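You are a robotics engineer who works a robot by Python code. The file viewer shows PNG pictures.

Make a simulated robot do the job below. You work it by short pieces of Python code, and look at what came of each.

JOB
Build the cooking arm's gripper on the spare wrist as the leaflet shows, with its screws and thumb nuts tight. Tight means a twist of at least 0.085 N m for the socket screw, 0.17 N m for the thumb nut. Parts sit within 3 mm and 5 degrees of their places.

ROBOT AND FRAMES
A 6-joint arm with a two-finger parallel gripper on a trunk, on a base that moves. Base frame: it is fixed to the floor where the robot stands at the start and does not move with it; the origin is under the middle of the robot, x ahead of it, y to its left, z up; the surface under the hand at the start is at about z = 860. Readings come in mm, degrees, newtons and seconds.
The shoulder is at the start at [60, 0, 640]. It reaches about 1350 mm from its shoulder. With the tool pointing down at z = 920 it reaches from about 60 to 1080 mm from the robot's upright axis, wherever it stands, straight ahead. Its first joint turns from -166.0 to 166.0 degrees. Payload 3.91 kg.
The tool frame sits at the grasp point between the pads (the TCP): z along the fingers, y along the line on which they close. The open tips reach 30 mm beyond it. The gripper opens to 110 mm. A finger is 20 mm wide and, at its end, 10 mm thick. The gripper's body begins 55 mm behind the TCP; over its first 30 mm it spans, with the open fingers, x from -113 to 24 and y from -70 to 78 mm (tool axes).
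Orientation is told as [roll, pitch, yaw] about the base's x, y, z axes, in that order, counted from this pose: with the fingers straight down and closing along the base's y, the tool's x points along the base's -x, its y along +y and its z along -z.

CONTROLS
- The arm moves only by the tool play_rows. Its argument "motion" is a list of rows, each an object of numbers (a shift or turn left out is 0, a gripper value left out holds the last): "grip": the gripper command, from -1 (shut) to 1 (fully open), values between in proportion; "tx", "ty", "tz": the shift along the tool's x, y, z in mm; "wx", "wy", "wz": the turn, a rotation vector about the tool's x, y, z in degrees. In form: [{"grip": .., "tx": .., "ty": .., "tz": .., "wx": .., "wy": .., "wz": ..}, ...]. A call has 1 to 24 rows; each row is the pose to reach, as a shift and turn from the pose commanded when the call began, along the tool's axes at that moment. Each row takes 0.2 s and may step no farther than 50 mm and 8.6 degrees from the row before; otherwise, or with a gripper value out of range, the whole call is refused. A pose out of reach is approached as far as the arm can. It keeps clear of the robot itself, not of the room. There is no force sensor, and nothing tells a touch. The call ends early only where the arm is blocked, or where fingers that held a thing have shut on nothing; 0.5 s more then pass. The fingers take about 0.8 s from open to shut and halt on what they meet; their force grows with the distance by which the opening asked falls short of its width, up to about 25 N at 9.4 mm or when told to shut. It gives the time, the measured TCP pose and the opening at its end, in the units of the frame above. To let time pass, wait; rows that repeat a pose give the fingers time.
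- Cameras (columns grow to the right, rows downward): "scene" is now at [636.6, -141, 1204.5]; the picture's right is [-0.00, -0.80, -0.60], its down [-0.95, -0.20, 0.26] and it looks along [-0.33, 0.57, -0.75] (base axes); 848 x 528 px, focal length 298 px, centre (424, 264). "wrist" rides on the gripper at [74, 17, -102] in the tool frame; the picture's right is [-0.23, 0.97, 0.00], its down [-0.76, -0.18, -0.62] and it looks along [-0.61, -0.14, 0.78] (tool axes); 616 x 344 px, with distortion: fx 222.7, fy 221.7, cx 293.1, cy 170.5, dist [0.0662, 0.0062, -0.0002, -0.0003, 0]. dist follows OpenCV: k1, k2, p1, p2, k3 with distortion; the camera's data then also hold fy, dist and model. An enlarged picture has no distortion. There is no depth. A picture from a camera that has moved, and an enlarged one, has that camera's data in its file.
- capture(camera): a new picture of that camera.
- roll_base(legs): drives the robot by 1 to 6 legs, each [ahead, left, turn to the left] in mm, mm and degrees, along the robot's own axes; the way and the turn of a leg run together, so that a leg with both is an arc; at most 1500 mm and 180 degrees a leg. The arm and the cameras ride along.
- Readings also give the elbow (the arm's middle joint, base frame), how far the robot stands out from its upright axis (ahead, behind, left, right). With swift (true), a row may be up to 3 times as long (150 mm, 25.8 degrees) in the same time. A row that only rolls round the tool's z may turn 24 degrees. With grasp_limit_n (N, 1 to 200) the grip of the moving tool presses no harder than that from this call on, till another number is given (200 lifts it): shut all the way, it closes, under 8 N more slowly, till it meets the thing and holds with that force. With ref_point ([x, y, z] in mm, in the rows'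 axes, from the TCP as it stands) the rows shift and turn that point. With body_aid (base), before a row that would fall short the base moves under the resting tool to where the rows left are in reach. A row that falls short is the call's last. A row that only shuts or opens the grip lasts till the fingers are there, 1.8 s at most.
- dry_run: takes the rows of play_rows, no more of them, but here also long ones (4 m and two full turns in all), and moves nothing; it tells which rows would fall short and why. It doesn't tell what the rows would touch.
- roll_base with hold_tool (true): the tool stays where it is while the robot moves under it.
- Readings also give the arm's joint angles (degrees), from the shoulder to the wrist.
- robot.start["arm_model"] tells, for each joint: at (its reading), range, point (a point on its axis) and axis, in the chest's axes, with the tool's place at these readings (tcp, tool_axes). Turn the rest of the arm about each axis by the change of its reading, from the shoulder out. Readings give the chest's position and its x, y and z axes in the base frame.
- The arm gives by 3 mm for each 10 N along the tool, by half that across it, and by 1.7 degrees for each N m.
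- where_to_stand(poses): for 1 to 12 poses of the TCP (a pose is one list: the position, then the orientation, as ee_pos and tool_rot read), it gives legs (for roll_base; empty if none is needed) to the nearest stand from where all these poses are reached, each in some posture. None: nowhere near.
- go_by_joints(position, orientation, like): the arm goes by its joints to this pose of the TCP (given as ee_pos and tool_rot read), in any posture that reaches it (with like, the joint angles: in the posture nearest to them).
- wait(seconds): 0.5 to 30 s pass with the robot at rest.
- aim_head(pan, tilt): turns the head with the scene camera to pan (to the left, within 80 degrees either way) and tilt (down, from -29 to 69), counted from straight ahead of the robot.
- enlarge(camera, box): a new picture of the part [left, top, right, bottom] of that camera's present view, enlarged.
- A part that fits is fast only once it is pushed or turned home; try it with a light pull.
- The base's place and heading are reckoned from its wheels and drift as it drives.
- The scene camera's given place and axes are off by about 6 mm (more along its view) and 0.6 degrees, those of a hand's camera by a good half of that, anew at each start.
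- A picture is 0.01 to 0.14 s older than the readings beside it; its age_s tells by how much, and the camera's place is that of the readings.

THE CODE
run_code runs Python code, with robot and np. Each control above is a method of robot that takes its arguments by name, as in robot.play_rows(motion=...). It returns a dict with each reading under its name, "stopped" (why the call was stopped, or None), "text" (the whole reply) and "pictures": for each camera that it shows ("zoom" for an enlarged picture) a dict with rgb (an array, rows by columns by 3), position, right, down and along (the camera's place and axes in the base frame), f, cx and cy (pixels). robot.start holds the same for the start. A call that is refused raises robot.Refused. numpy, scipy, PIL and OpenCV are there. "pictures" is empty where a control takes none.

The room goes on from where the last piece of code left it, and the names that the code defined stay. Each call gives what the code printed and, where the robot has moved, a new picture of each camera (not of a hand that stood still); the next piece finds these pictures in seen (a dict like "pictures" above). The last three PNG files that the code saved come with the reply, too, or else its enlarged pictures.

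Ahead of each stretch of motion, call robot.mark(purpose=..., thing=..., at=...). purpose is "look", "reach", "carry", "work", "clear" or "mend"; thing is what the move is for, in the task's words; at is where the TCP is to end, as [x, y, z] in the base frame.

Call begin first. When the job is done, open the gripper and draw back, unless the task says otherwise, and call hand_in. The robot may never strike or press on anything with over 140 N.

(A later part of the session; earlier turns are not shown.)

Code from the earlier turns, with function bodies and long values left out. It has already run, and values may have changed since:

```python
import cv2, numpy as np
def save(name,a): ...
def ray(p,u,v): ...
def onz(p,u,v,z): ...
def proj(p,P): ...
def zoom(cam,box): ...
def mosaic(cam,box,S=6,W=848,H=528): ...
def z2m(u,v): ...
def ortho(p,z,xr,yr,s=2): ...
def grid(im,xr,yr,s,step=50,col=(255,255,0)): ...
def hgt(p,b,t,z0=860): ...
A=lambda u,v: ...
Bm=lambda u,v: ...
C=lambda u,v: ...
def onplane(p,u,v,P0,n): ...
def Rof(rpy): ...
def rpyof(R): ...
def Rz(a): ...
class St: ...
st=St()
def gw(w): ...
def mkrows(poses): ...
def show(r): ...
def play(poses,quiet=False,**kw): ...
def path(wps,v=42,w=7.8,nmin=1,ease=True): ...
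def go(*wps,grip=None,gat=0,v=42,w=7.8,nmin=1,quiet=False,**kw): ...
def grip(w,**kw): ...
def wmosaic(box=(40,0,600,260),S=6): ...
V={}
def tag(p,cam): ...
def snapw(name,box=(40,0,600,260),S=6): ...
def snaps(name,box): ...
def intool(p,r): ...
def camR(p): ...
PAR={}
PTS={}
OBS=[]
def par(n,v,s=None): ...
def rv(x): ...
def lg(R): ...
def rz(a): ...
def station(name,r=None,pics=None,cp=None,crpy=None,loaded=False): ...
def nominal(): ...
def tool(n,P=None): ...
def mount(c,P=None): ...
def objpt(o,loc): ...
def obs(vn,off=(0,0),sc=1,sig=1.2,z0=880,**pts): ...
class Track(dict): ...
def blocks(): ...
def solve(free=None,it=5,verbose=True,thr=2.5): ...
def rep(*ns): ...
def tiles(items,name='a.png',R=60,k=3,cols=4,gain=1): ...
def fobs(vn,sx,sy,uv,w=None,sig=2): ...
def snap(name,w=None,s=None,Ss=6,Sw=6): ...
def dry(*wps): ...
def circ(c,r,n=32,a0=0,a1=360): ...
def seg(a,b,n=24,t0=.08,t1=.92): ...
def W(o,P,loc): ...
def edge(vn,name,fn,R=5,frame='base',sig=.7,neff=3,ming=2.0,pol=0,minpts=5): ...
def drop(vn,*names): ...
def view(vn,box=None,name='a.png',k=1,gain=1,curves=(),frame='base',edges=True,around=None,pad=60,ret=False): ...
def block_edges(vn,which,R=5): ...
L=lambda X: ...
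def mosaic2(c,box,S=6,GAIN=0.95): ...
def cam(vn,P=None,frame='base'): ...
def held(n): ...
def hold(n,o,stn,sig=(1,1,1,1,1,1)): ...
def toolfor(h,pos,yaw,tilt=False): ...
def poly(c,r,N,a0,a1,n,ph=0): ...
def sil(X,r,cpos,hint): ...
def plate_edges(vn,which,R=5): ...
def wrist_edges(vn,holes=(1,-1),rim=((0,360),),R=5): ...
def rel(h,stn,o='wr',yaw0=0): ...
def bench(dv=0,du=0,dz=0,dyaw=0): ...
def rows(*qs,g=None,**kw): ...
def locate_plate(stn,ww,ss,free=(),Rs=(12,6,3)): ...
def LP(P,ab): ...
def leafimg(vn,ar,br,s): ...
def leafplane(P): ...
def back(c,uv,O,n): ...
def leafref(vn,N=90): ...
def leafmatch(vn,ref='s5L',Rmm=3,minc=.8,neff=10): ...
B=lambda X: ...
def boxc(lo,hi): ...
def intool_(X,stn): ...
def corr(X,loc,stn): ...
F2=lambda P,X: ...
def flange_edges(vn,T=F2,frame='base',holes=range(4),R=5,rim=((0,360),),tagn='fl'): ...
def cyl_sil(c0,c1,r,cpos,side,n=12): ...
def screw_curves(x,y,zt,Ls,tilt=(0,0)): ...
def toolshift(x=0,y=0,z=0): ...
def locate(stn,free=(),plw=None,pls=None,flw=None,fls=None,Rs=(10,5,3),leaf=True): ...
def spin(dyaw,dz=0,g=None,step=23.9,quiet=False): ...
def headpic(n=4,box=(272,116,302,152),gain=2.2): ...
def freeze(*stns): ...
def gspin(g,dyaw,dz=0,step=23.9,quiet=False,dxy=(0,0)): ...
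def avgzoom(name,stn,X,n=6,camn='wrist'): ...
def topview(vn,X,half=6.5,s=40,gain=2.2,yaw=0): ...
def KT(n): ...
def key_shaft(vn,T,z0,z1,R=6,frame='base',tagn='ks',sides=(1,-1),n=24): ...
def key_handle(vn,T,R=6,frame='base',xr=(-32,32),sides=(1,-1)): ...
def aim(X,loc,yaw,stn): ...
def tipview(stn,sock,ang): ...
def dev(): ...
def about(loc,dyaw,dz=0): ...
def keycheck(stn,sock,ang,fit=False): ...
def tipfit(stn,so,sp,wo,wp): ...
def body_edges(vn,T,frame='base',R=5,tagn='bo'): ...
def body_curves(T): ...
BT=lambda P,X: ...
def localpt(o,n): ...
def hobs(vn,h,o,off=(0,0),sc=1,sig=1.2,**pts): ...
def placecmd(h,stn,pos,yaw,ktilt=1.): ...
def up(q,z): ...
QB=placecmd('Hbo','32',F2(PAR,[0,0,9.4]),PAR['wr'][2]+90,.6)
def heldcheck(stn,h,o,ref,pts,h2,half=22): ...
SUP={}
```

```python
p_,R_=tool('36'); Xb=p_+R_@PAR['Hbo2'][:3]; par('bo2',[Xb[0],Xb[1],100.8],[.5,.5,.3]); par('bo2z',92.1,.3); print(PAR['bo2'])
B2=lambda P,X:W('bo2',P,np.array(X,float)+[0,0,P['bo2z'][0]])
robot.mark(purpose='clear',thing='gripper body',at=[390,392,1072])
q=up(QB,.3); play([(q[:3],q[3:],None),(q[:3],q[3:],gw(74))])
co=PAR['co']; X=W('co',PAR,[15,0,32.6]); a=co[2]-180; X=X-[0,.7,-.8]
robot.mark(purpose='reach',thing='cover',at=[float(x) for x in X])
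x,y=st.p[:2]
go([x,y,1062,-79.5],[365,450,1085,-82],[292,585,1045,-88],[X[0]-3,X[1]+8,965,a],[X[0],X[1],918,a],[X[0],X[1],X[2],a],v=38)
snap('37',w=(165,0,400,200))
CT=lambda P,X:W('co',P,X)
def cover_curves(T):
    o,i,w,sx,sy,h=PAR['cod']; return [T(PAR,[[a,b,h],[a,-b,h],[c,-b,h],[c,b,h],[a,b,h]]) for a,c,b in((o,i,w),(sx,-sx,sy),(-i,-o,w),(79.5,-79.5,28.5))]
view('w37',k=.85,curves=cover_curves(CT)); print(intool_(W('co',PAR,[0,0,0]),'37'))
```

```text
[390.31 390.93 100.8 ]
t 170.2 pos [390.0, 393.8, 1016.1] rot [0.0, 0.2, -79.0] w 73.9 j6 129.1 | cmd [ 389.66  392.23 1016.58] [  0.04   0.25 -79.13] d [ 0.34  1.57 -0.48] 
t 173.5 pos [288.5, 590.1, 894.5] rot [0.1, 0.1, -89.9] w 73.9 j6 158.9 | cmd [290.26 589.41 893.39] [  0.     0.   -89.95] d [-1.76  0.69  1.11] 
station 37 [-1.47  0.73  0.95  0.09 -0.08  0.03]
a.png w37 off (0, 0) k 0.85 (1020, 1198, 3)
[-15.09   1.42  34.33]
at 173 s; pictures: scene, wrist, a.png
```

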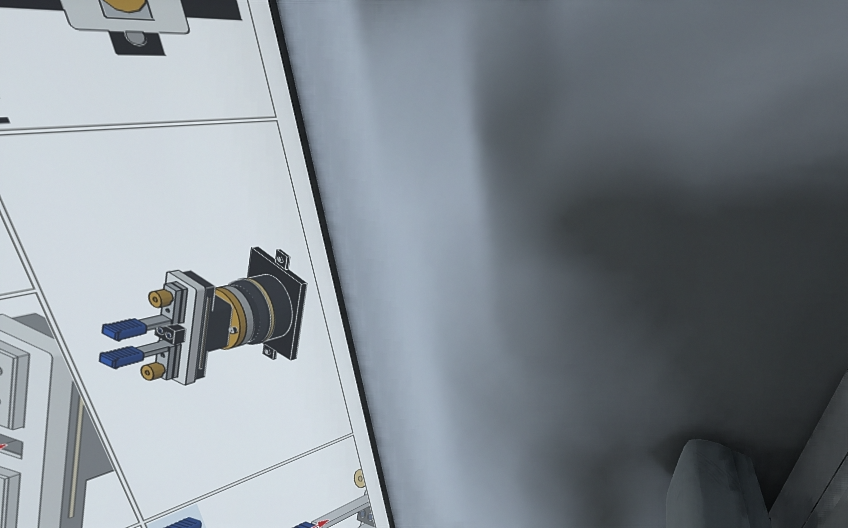

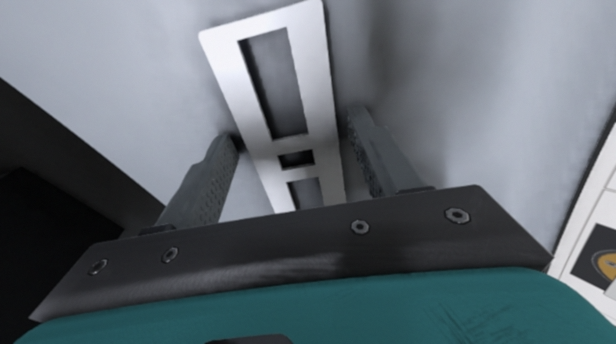

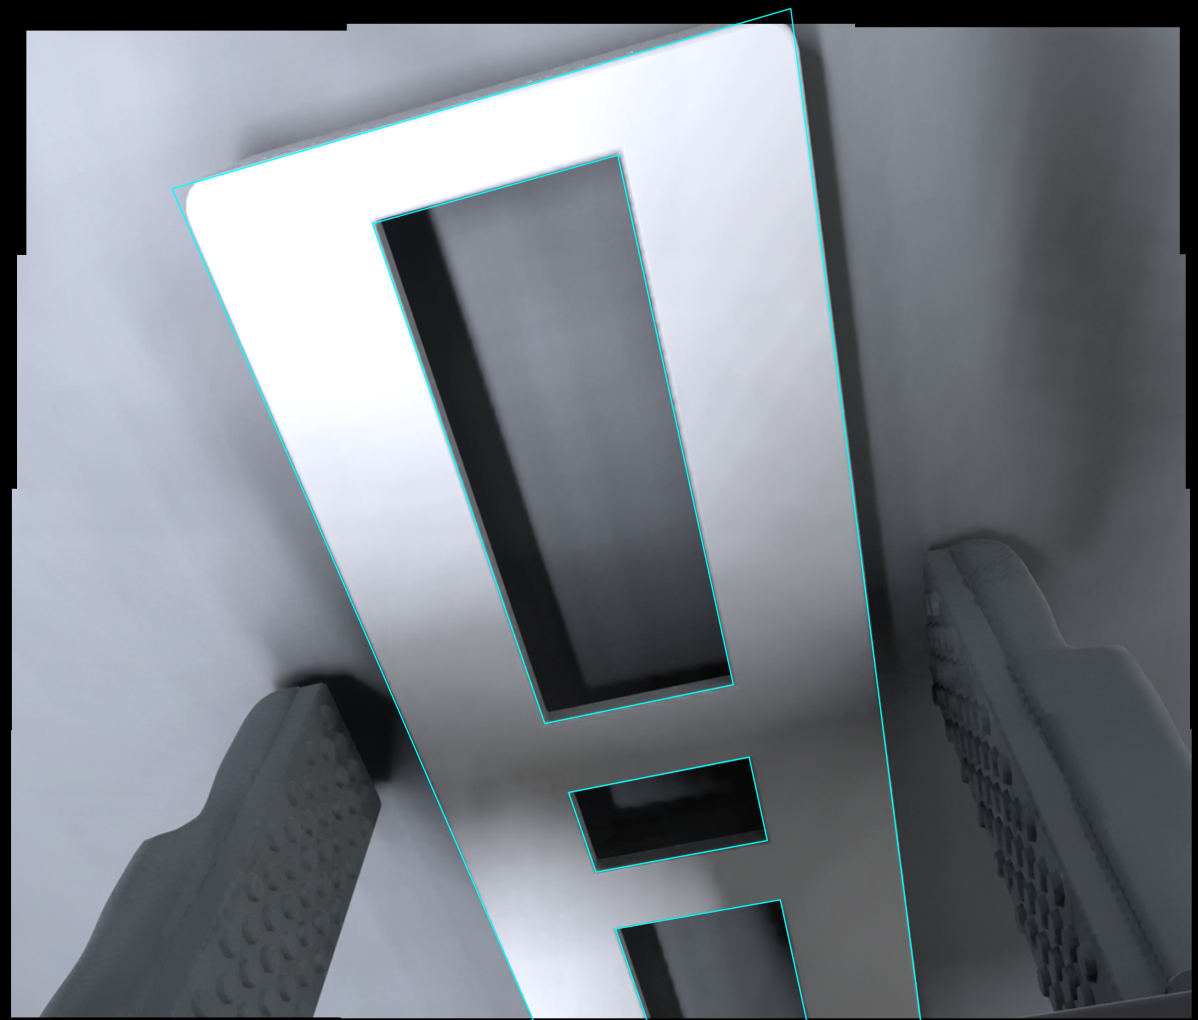

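```python
hold('Hco','co','37',(2,2,2,1,1,1)); PAR['Hco'][1]=0; PAR['Hco'][2]-=2.3; par('Hco',PAR['Hco'],(2,2,2,1,1,1))
q=toolshift(0,1.3,2.3); play([(q[:3],q[3:],None),(q[:3],q[3:],-1)])
C0=B2(PAR,[0,0,45.8]); q=toolfor('Hco',C0+[0,0,16],PAR['bo2'][2]); q[:3]-=[.2,.5,-.6]
robot.mark(purpose='carry',thing='cover',at=[float(q[0]),float(q[1]),float(q[2]-16)])
x,y=st.p[:2];a=st.rpy[2]
go([x,y,915,a],[x-3,y+8,965,a],[295,588,1060,-88],[350,490,1090,-83],np.r_[q[:2]+[-2,4],1082,q[3:]],up(q,18),q,v=38)
snap('38',w=(165,0,470,200),s=(400,100,848,528),Ss=3); locate('38')
view('w38',k=.85,curves=[]); view('s38',name='b.png',k=.8,curves=body_curves(B2))
```

```text
t 174.5 pos [290.0, 590.1, 891.9] rot [0.1, 0.0, -89.9] w 56.7 j6 158.7 | cmd [291.56 589.41 891.09] [  0.     0.   -89.95] d [-1.56  0.69  0.81] 
t 177.8 pos [387.7, 406.4, 1045.2] rot [0.1, -0.3, -79.1] w 56.7 j6 130.5 | cmd [ 387.27  405.25 1046.51] [  0.     0.   -79.17] d [ 0.43  1.15 -1.31] 
station 38 [ 0.45  1.56 -1.17 -0.28 -0.09  0.01]
rms 0.43 bad: []
S38 [ 0.4   1.54 -0.91 -0.26 -0.08  0.03] +- [0.11 0.12 0.11 0.03 0.04 0.03]
a.png w38 off (0, 0) k 0.85 (1020, 1556, 3)
b.png s38 off (0, 0) k 0.8 (1027, 1075, 3)
at 178 s; pictures: scene, wrist, a.png, b.png
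```

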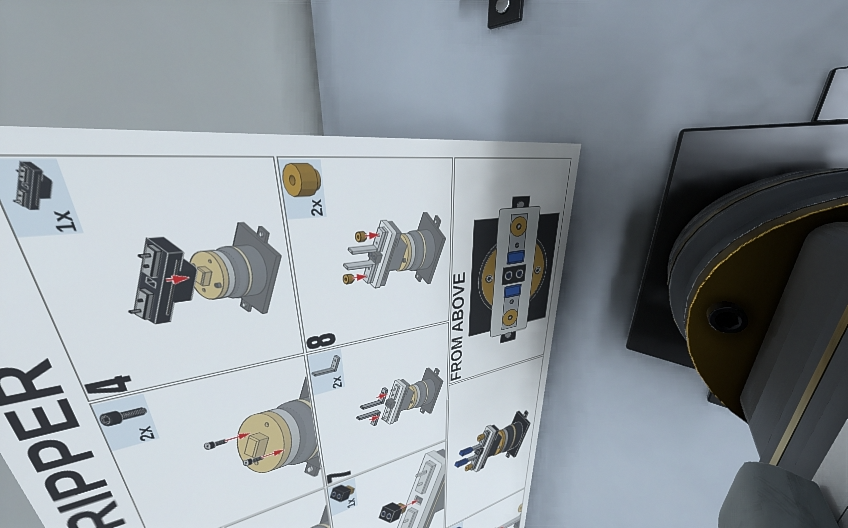

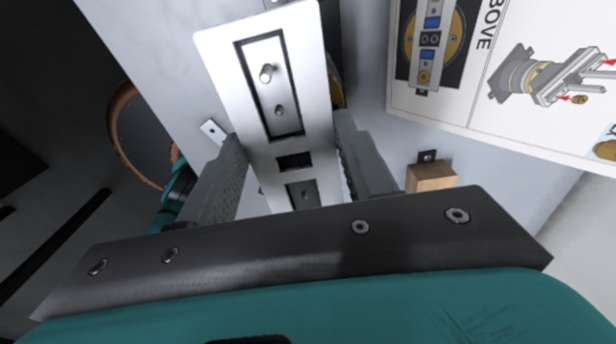

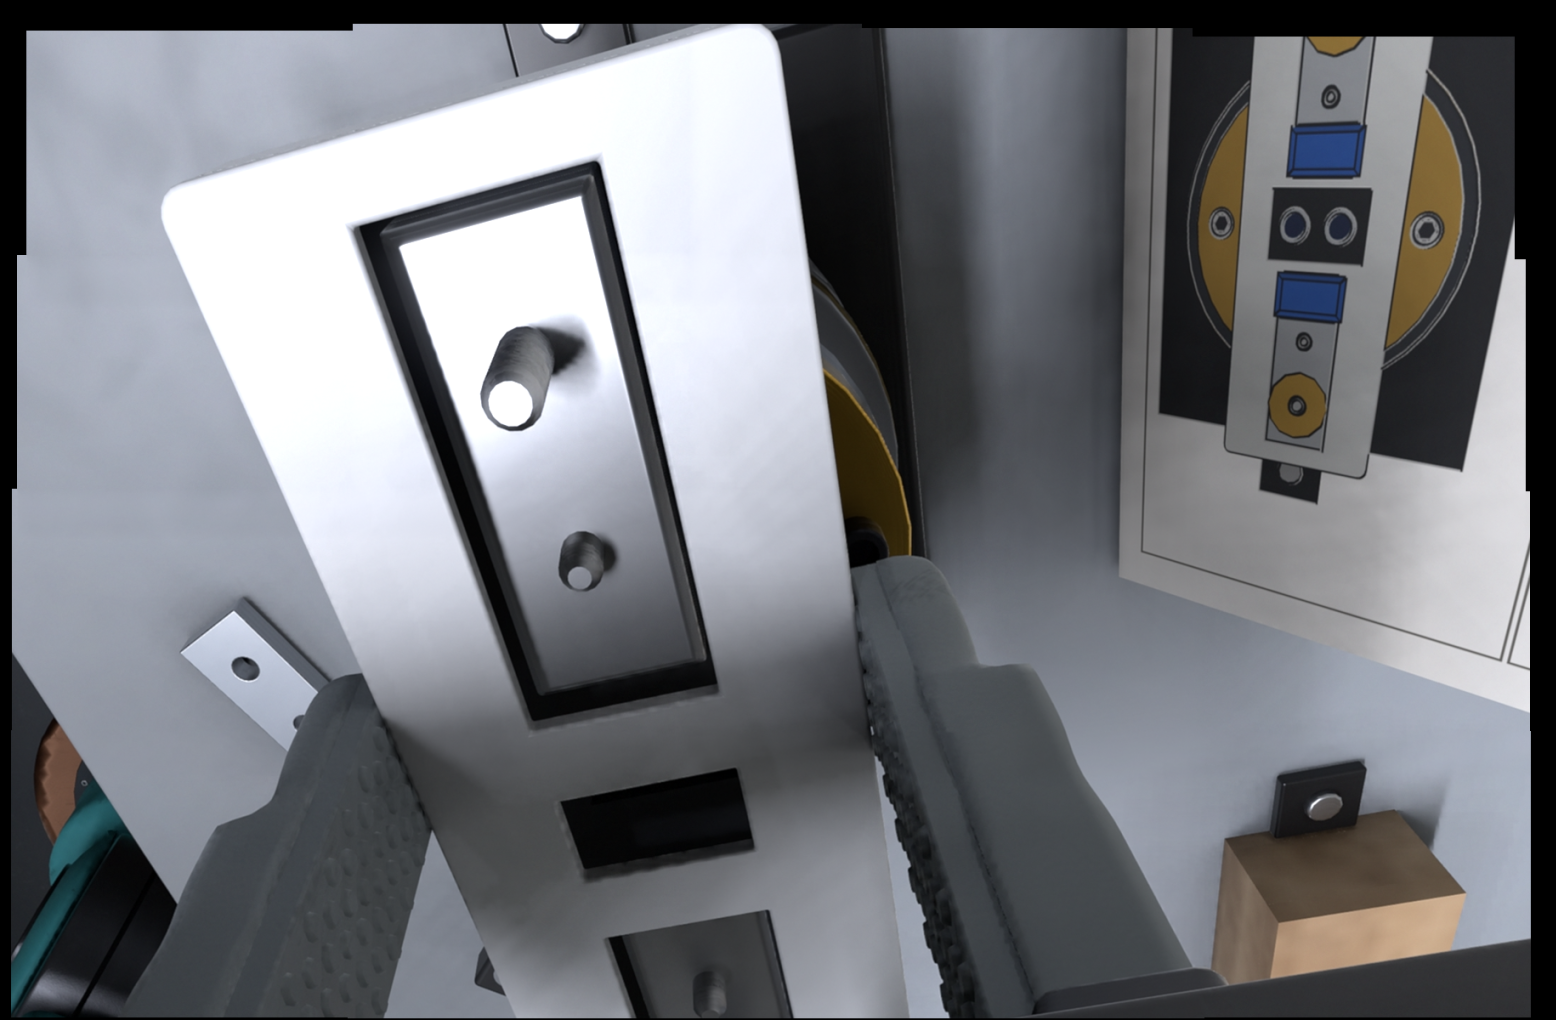

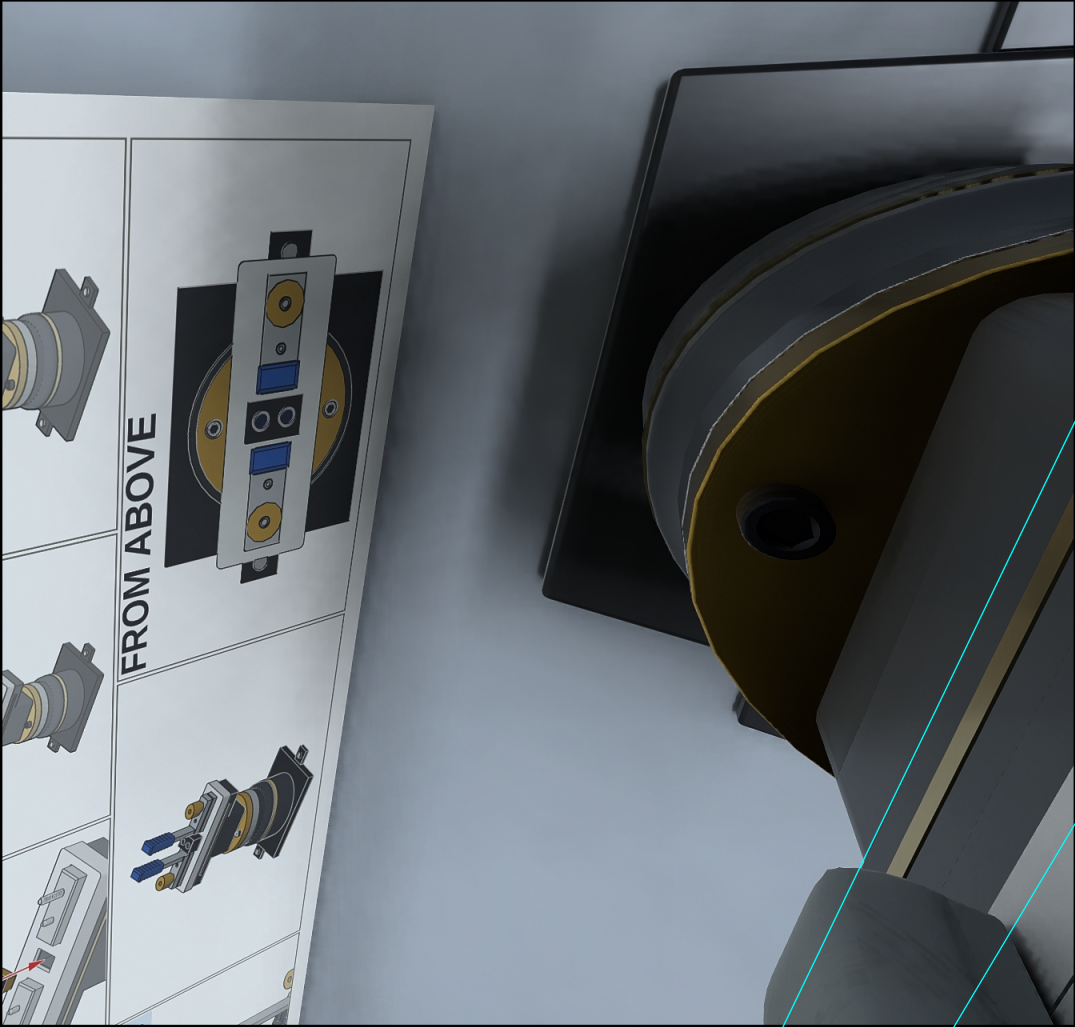

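```python
for sx,a in((1,'p'),(-1,'m')):
    PTS['Stud'+a]=lambda P,sx=sx:B2(P,[sx*P['bs'][0],0,P['bs'][1]]); PTS['Pin'+a]=lambda P,sx=sx:B2(P,[sx*P['bs'][2],0,P['bs'][3]])
obs('w38',(0,0),.85,Studp=(510.5,403),Pinp=(579,578.5))
hobs('w38','Hco','co',(0,0),.85,sig=2,Copp=(350,225),Copm=(601,156),Cipm=(719,692),Cipp=(528,732),Cspp=(557,801),Cspm=(737,767),Csmm=(755,850),Csmp=(583,882),Cimp=(605,938),Cimm=(770,909))
par('coo',[79.5,28.5],.4)
def cover_edges(vn,T,frame,R=5,xr=(28,72)):
    for s in(1,-1): edge(vn,'cos%d'%s,lambda P,s=s:T(P,seg([xr[0],s*P['coo'][1],P['cod'][5]-.3],[xr[1],s*P['coo'][1],P['cod'][5]-.3],24,0,1)),R,frame,sig=1.5)
solve(['Hco','bo2','bo2z','S38']); cover_edges('w38',held('Hco'),'tool'); solve(['Hco','bo2','bo2z','S38','coo']); rep('Hco','bo2','bo2z','coo'); rel('Hco','38','bo2')
QC=placecmd('Hco','38',B2(PAR,[0,0,45.8]),PAR['bo2'][2],.7); print(QC-np.r_[st.p,st.rpy])
assert np.abs(QC[:2]-st.p[:2]).max()<2.5 and np.abs(QC[3:]-st.rpy).max()<1.2
rows(*[up(QC,z) for z in(13.5,11,8.5,5.5,2,-1,-3)]); print(dev())
CP=['Copp','Copm','Cipm','Cipp','Cspp','Csmm','Cimp']
def check(stn,h,o,ref,pts,o2='bo2',w=(165,0,470,200),s=(400,140,700,440),yaw0=0):
    snap(stn,w=w,s=s,Ss=3); locate(stn); heldcheck(stn,h,o,ref,pts,h+'2'); x=rel(h+'2',stn,o2,yaw0); freeze(stn); view('w'+stn,k=.6,edges=False); return x
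check('39','Hco','co','w38',CP)
```

```text
rms 0.59 bad: []
rms 0.55 bad: []
Hco [-14.55  -0.09  32.02   0.09   0.04   0.06] +- [0.17 0.13 0.21 0.48 0.38 0.11]
bo2 [389.84 390.76 100.81] +- [0.21 0.16 0.22]
bo2z [92.19] +- [0.28]
coo [79.5  28.46] +- [0.4  0.13]
rel (v,u,z) [  1.44  -0.82 153.66] rot [ 0.14  0.32 -0.04]
[ -0.58  -1.71 -15.61   0.1    0.23   0.04]
t 179.4 pos [387.4, 404.5, 1030.9] rot [0.0, 0.2, -79.1] w 56.7 j6 130.2 | cmd [ 386.69  403.54 1027.9 ] [  0.1    0.23 -79.13] d [0.71 0.96 3.  ] 
[ 0.35  1.08  2.85 -0.05  0.01  0.04]
station 39 [ 0.34  1.08  2.87 -0.05  0.01  0.04]
rms 0.29 bad: []
S39 [ 0.47  1.15  2.49 -0.08 -0.    0.06] +- [0.11 0.13 0.12 0.04 0.05 0.03]
Copp -2 0 0.68; Copm 0 -5 0.75; Cipm 0 15 0.67; Cipp 0 32 0.73; Cspp 0 0 0.99; Csmm 0 0 0.93; Cimp -7 2 0.68; rms 7.75 bad: [(('h', 'w39', 'Cipm'), array([  0.1, -12.3])), (('h', 'w39', 'Cipp'), array([ -0.6, -25.5])), (('h', 'w39', 'Cimp'), array([ 5.4, -0.4]))]
[ 0.23 -0.09 -0.42  0.52  0.19  0.04]
rel (v,u,z) [ -0.05   0.13 138.76] rot [ 0.61 -0.28 -0.01]
a.png w39 off (0, 0) k 0.6 (720, 1098, 3)
at 179 s; pictures: scene, wrist, a.png
```

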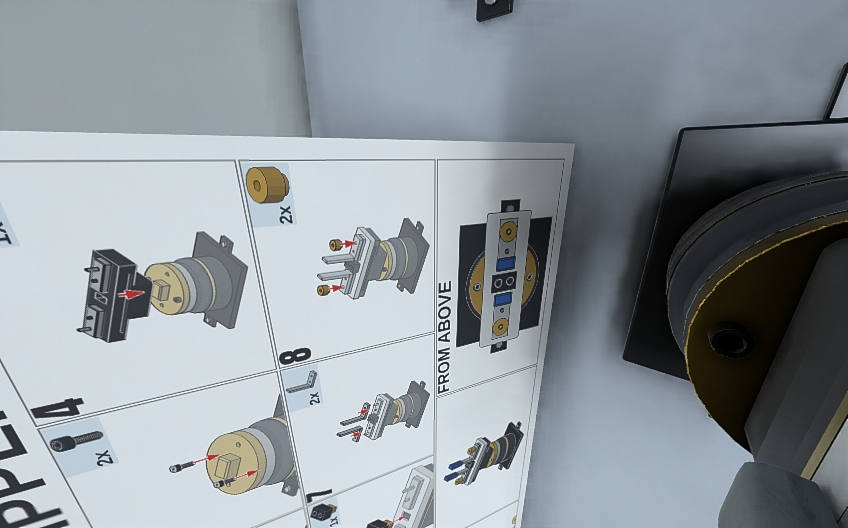

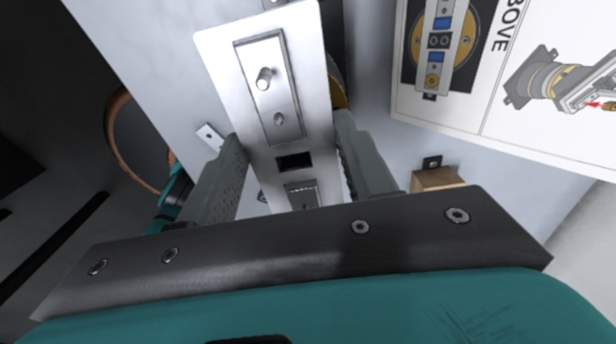

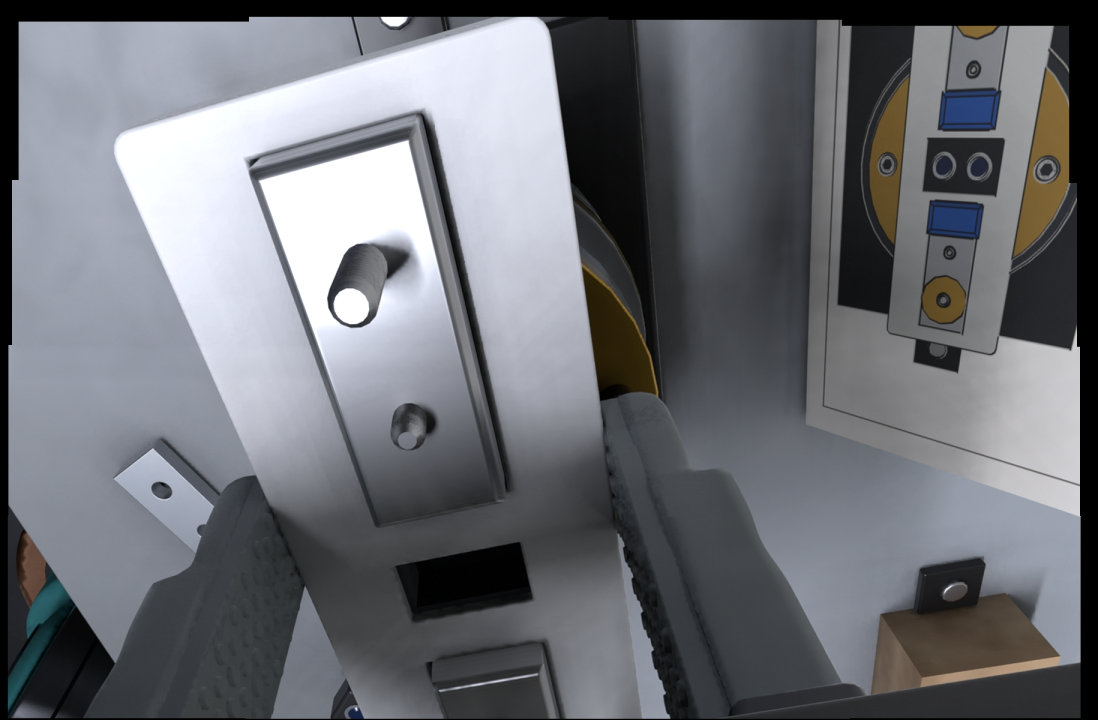

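```python
PTS['Ccp']=objpt('co',lambda P:[78.6,27.6,12.7]); PTS['Ccm']=objpt('co',lambda P:[76.5,28.5,12.7]); CP=['Ccp','Cspp','Csmm','Cspm','Csmp']
robot.mark(purpose='work',thing='cover',at=[float(x) for x in QC[:3]])
rows(up(QC,-5),up(QC,-7)); print(dev())
check('40','Hco','co','w38',CP)
```

```text
t 180.0 pos [387.4, 404.5, 1030.9] rot [0.0, 0.2, -79.1] w 56.7 j6 130.2 | cmd [ 386.69  403.54 1023.9 ] [  0.1    0.23 -79.13] d [0.71 0.96 7.  ] 
[ 0.36  1.07  6.85 -0.05  0.01  0.04]
station 40 [ 0.35  1.08  6.87 -0.05  0.01  0.04]
rms 0.29 bad: []
S40 [ 0.44  1.15  6.49 -0.08  0.    0.07] +- [0.11 0.13 0.12 0.04 0.05 0.03]
Ccp 1 -1 0.99; Cspp 0 0 0.99; Csmm 0 0 0.93; Cspm 0 0 0.97; Csmp 0 1 0.87; rms 0.13 bad: []
[-0.04 -0.04 -0.08  0.22 -0.29  0.01]
rel (v,u,z) [ -0.32   0.1  138.42] rot [0.31 0.2  0.03]
a.png w40 off (0, 0) k 0.6 (720, 1098, 3)
at 180 s; pictures: scene, wrist, a.png
```

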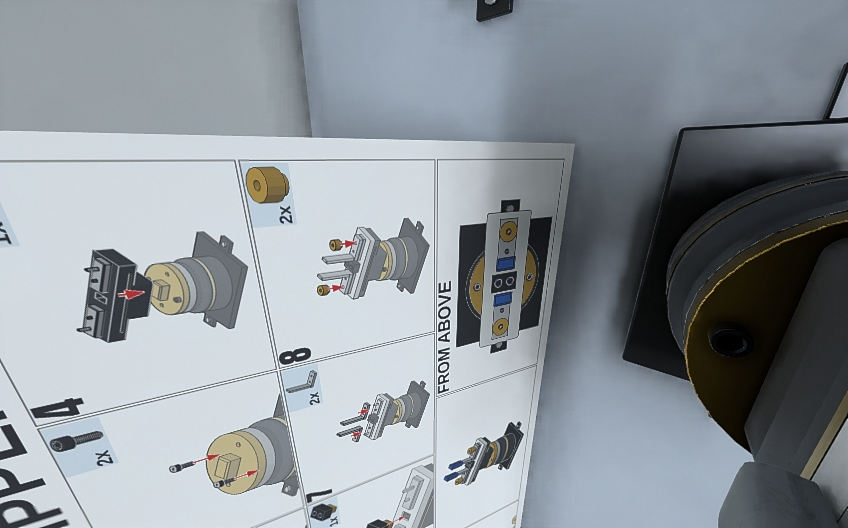

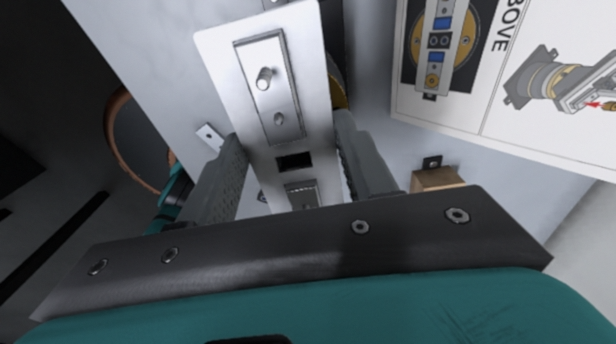

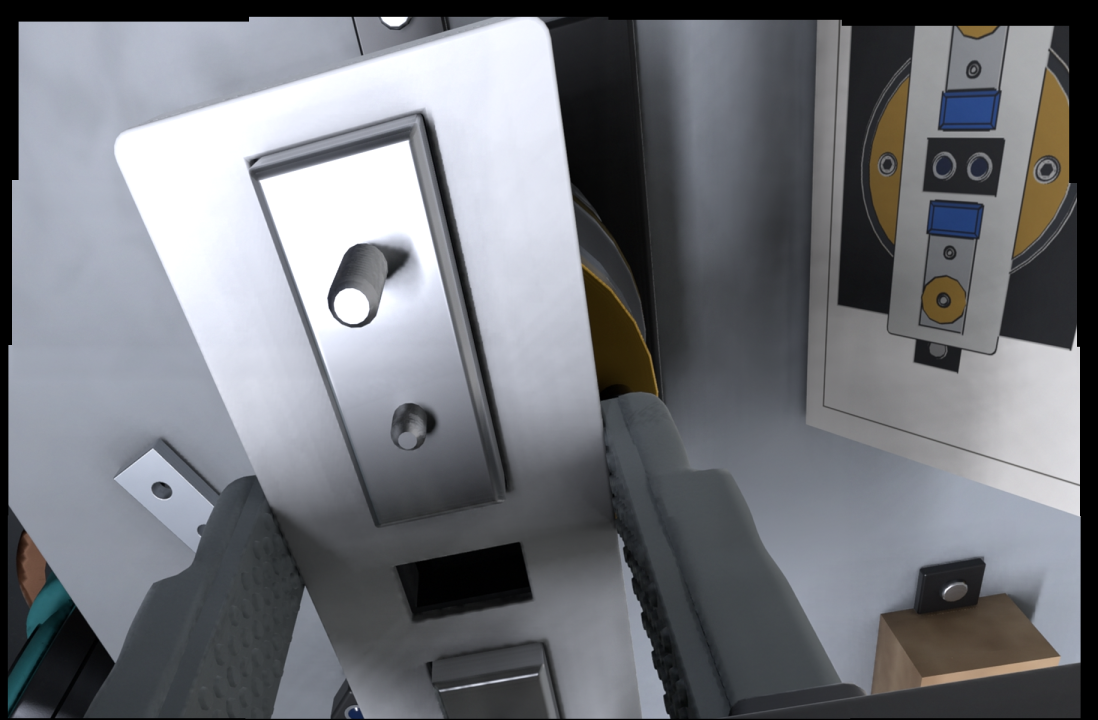

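```python
rows(up(QC,-2),up(QC,2)); print(dev())
L1,L2=PAR['XL1'],PAR['XL2']; par('se',[*((L1+L2)/2)[:2],149.2]); par('sed',[8,27.4]); 
PTS['L1']=objpt('se',lambda P:[-P['sed'][0],0,P['sed'][1]]); PTS['L2']=objpt('se',lambda P:[P['sed'][0],0,P['sed'][1]])
par('lens',[3.9,5.5],.3)
def lens_edges(vn,T,frame='base',R=4,which=(1,-1)):
    for s in which: edge(vn,'lens%d'%s,lambda P,s=s:T(P,circ([s*P['sed'][0],0,P['sed'][1]],P['lens'][0],32)),R,frame)
ST=lambda P,X:W('se',P,X)
for R in(5,3):
    for vn in('s0','s1','s7','w9'): lens_edges(vn,ST,R=R)
    solve(['se','sed','lens'])
rep('se','sed','lens')
def sensor_curves(T): return [T(PAR,e) for e in boxc([-17,-11,11],[17,11,27])+boxc([-10.5,-5.5,0],[10.5,5.5,11])]
ims=[view(vn,around=ST(PAR,[[0,0,0],[0,0,27]]),pad=p,k=k,gain=1.6,curves=sensor_curves(ST),ret=True) for vn,p,k in(('s7',130,2.6),('w9',125,2.4),('s0',110,3))]
h=min(i.shape[0] for i in ims); save('a.png',np.hstack([i[:h] for i in ims[:2]])); save('b.png',ims[2])
```

```text
t 180.8 pos [386.3, 404.9, 1031.3] rot [-0.1, 0.2, -79.0] w 56.7 j6 130.0 | cmd [ 386.69  403.54 1032.9 ] [  0.1    0.23 -79.13] d [-0.39  1.36 -1.6 ] 
[ 0.64  1.03 -1.89  0.01  0.14  0.16]
rms 1.03 bad: []
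rms 0.62 bad: []
se [344.95 227.13 149.09] +- [0.07 0.04 0.27]
sed [ 7.98 27.42] +- [0.04 0.06]
lens [3.94 5.5 ] +- [0.03 0.3 ]
at 181 s; pictures: scene, wrist, a.png, b.png
```

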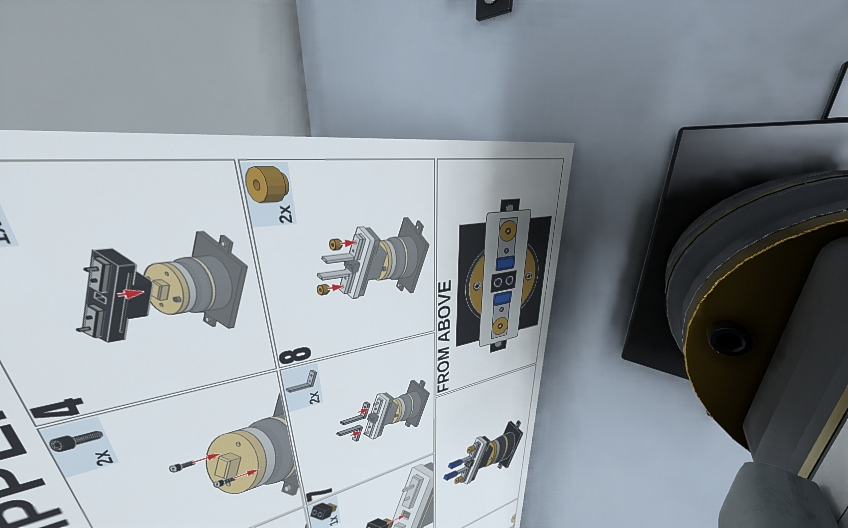

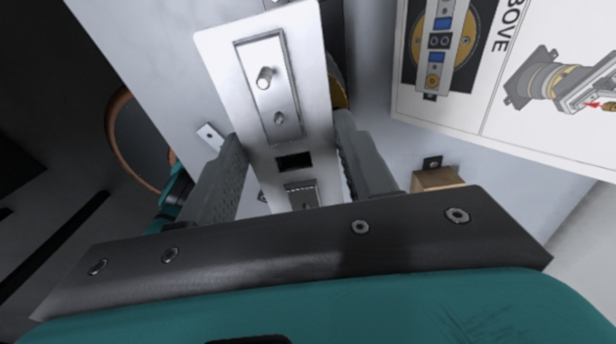

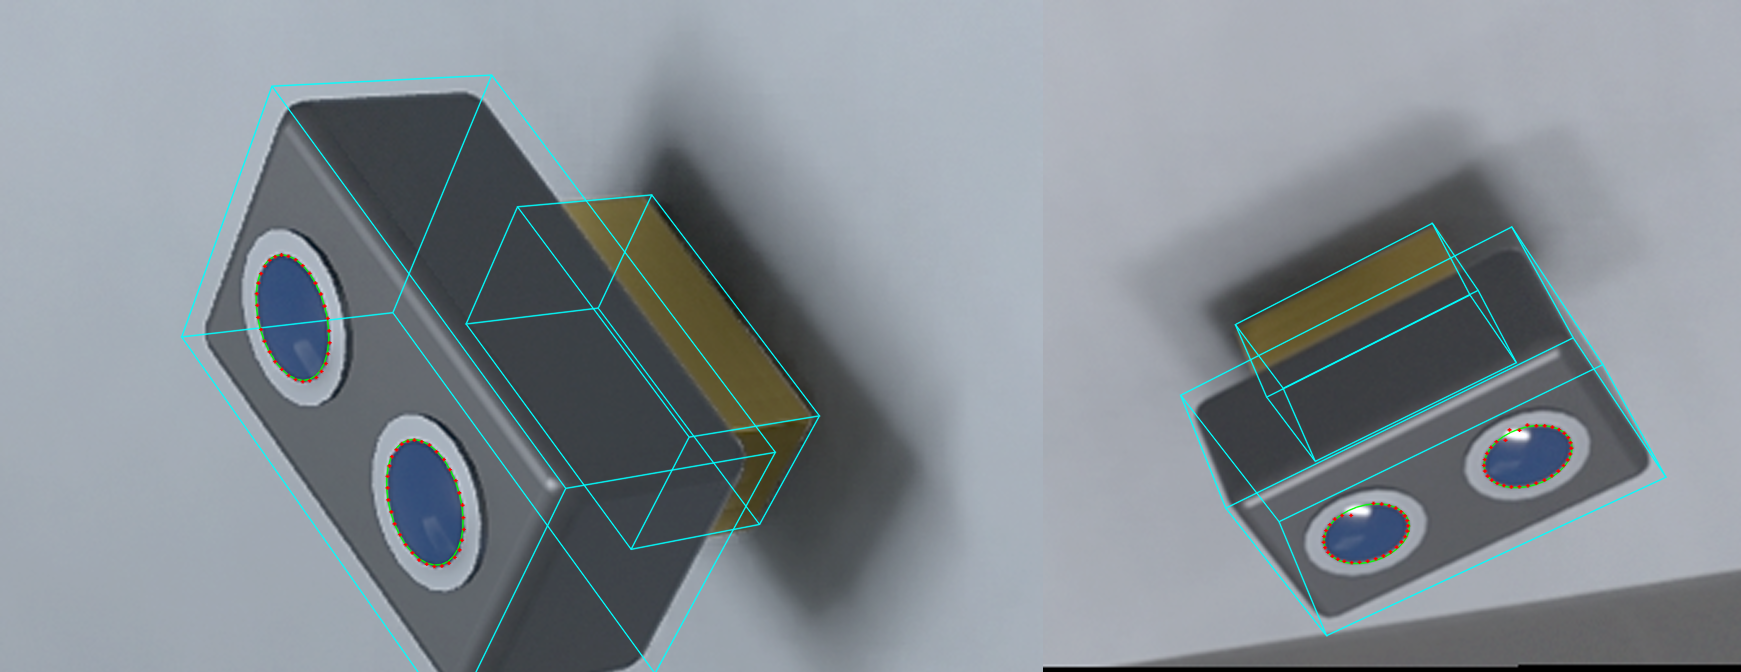

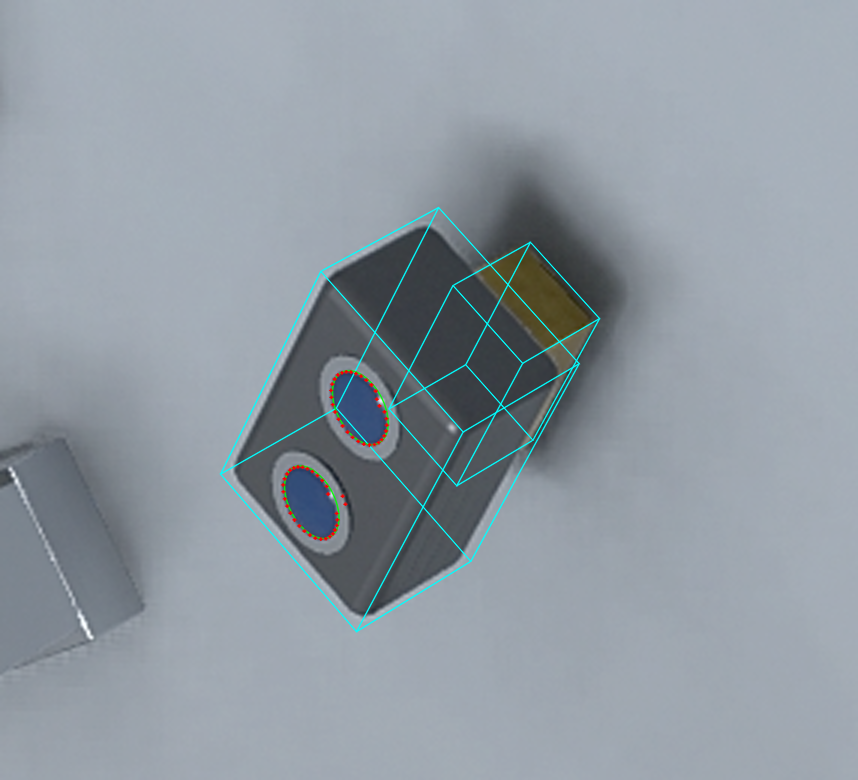

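```python
check('41','Hco','co','w38',CP)
rows(up(QC,3.2)); print(dev())
check('42','Hco','co','w38',CP)
```

```text
station 41 [ 0.55  0.99 -1.87  0.01  0.14  0.16]
rms 0.3 bad: []
S41 [ 0.36  1.04 -1.98 -0.01  0.16  0.15] +- [0.11 0.13 0.12 0.04 0.05 0.03]
Ccp 1 -1 0.99; Cspp 0 0 0.98; Csmm 0 0 0.96; Cspm 0 0 0.96; Csmp 0 1 0.9; rms 0.13 bad: []
[-0.04 -0.04 -0.08  0.22 -0.29  0.01]
rel (v,u,z) [ -0.35   0.26 138.94] rot [0.45 0.1  0.11]
a.png w41 off (0, 0) k 0.6 (720, 1098, 3)
t 181.3 pos [387.4, 404.6, 1033.1] rot [-0.1, 0.2, -79.1] w 56.7 j6 130.1 | cmd [ 386.69  403.54 1034.1 ] [  0.1    0.23 -79.13] d [ 0.71  1.06 -1.  ] 
[ 0.46  0.97 -0.96  0.01  0.18  0.08]
station 42 [ 0.45  0.93 -0.92  0.01  0.18  0.07]
rms 0.32 bad: []
S42 [ 0.45  1.08 -0.71 -0.01  0.15  0.09] +- [0.11 0.13 0.12 0.04 0.05 0.03]
Ccp 1 -1 0.98; Cspp 0 0 0.99; Csmm 0 0 0.97; Cspm 0 0 0.97; Csmp 0 0 0.94; rms 0.05 bad: []
[-0.   -0.01 -0.01  0.07 -0.06  0.06]
rel (v,u,z) [ -0.3    0.14 141.33] rot [ 0.28 -0.14 -0.  ]
a.png w42 off (0, 0) k 0.6 (720, 1098, 3)
at 181 s; pictures: scene, wrist, a.png
```

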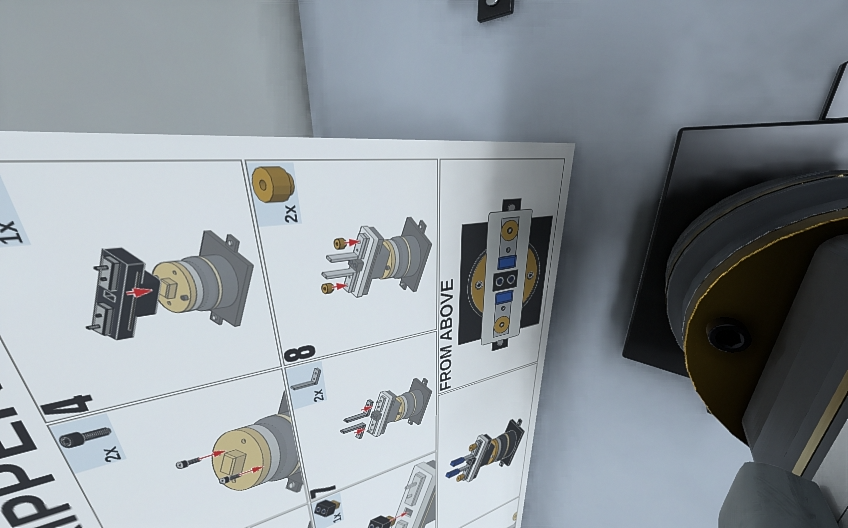

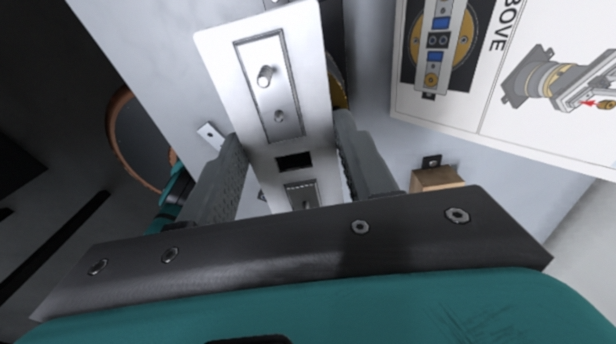

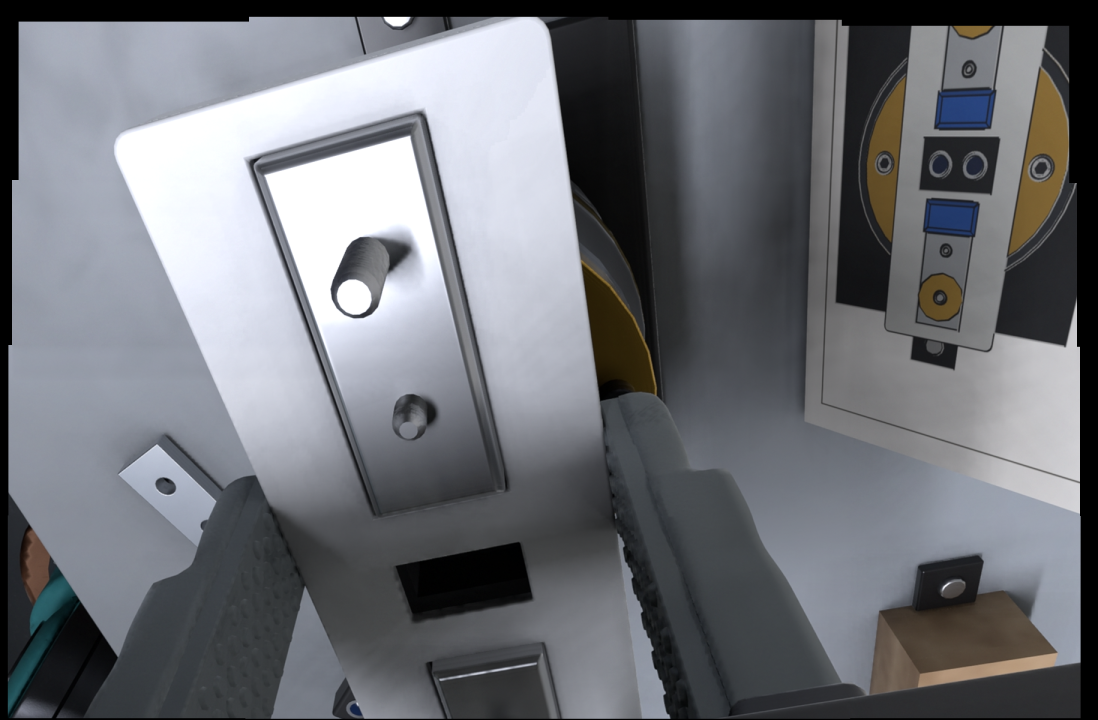

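```python
robot.mark(purpose='mend',thing='cover',at=[float(x) for x in QC[:3]])
rows(*[up(QC,z) for z in(8,13,13,9,5,2,.5,0,0,0)]); print(dev())
check('43','Hco','co','w38',CP)
```

```text
t 183.3 pos [386.5, 405.1, 1030.9] rot [0.1, 0.2, -78.9] w 56.7 j6 130.1 | cmd [ 386.69  403.54 1030.9 ] [  0.1    0.23 -79.13] d [-0.19  1.56 -0.  ] 
[ 0.08  0.91 -0.26 -0.04  0.03  0.15]
station 43 [ 0.12  0.93 -0.25 -0.04  0.02  0.15]
rms 0.28 bad: []
S43 [ 0.29  1.06 -0.53 -0.07  0.01  0.15] +- [0.11 0.13 0.12 0.04 0.05 0.03]
Ccp 1 -1 0.99; Cspp 0 0 0.98; Csmm 0 0 0.93; Cspm 0 0 0.96; Csmp 0 1 0.87; rms 0.13 bad: []
[-0.04 -0.04 -0.08  0.22 -0.29  0.01]
rel (v,u,z) [ -0.37   0.24 138.4 ] rot [0.32 0.18 0.11]
a.png w43 off (0, 0) k 0.6 (720, 1098, 3)
at 183 s; pictures: scene, wrist, a.png
```

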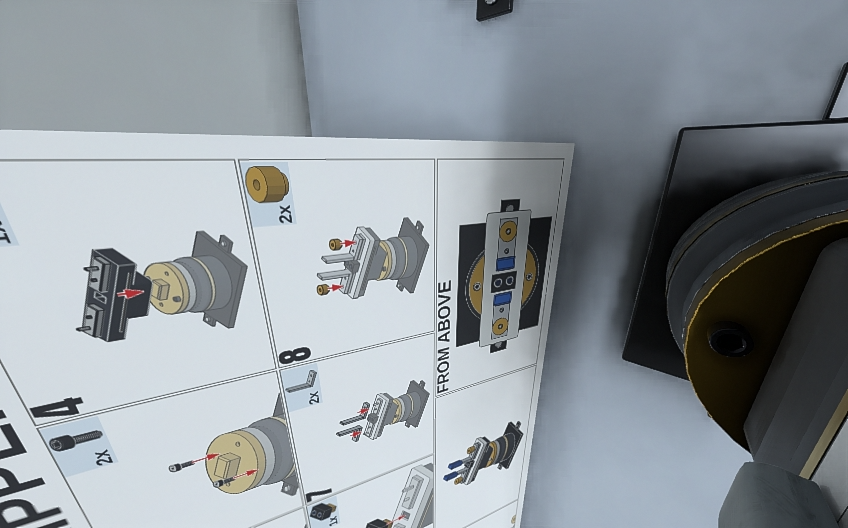

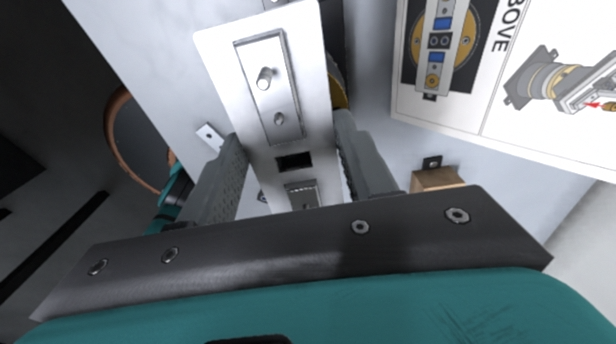

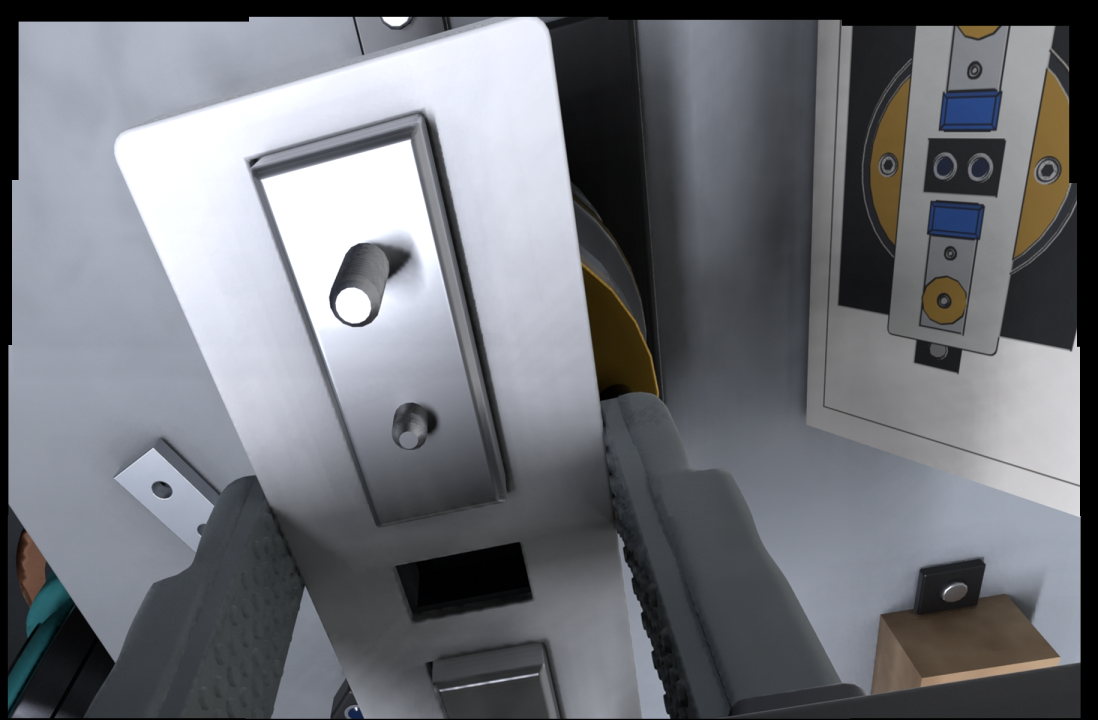

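```python
avgzoom('z43','43',B2(PAR,[-4,3,57]))
cs=[B2(PAR,[[-5.9,-11,55.75],[-5.9,11,55.75],[5.9,11,55.75]])]
a=view('z43',k=2,gain=2,ret=True); b=view('z43',k=2,gain=2,curves=cs,ret=True)
robot.mark(purpose='work',thing='cover',at=[float(x) for x in QC[:3]])
rows(*[up(QC,z) for z in(-5,-10,-10,-10,-4,1.1,1.1,1.1,1.1)]); print(dev())
check('44','Hco','co','w38',CP); save('a.png',np.vstack([a,b]))
```

```text
t 185.2 pos [386.5, 405.1, 1030.9] rot [0.1, 0.2, -78.9] w 56.7 j6 130.1 | cmd [ 386.69  403.54 1032.  ] [  0.1    0.23 -79.13] d [-0.19  1.56 -1.1 ] 
[ 0.1   0.92 -1.35 -0.02  0.04  0.16]
station 44 [ 0.14  0.93 -1.34 -0.02  0.03  0.16]
rms 0.28 bad: []
S44 [ 0.28  1.05 -1.61 -0.04  0.03  0.15] +- [0.11 0.13 0.12 0.04 0.05 0.03]
Ccp 1 -1 0.96; Cspp 0 0 0.98; Csmm 0 0 0.93; Cspm 0 0 0.96; Csmp 0 1 0.86; rms 0.13 bad: []
[-0.04 -0.04 -0.08  0.22 -0.29  0.01]
rel (v,u,z) [ -0.36   0.27 138.41] rot [0.32 0.16 0.11]
a.png w44 off (0, 0) k 0.6 (720, 1098, 3)
at 185 s; pictures: scene, wrist, a.png
```

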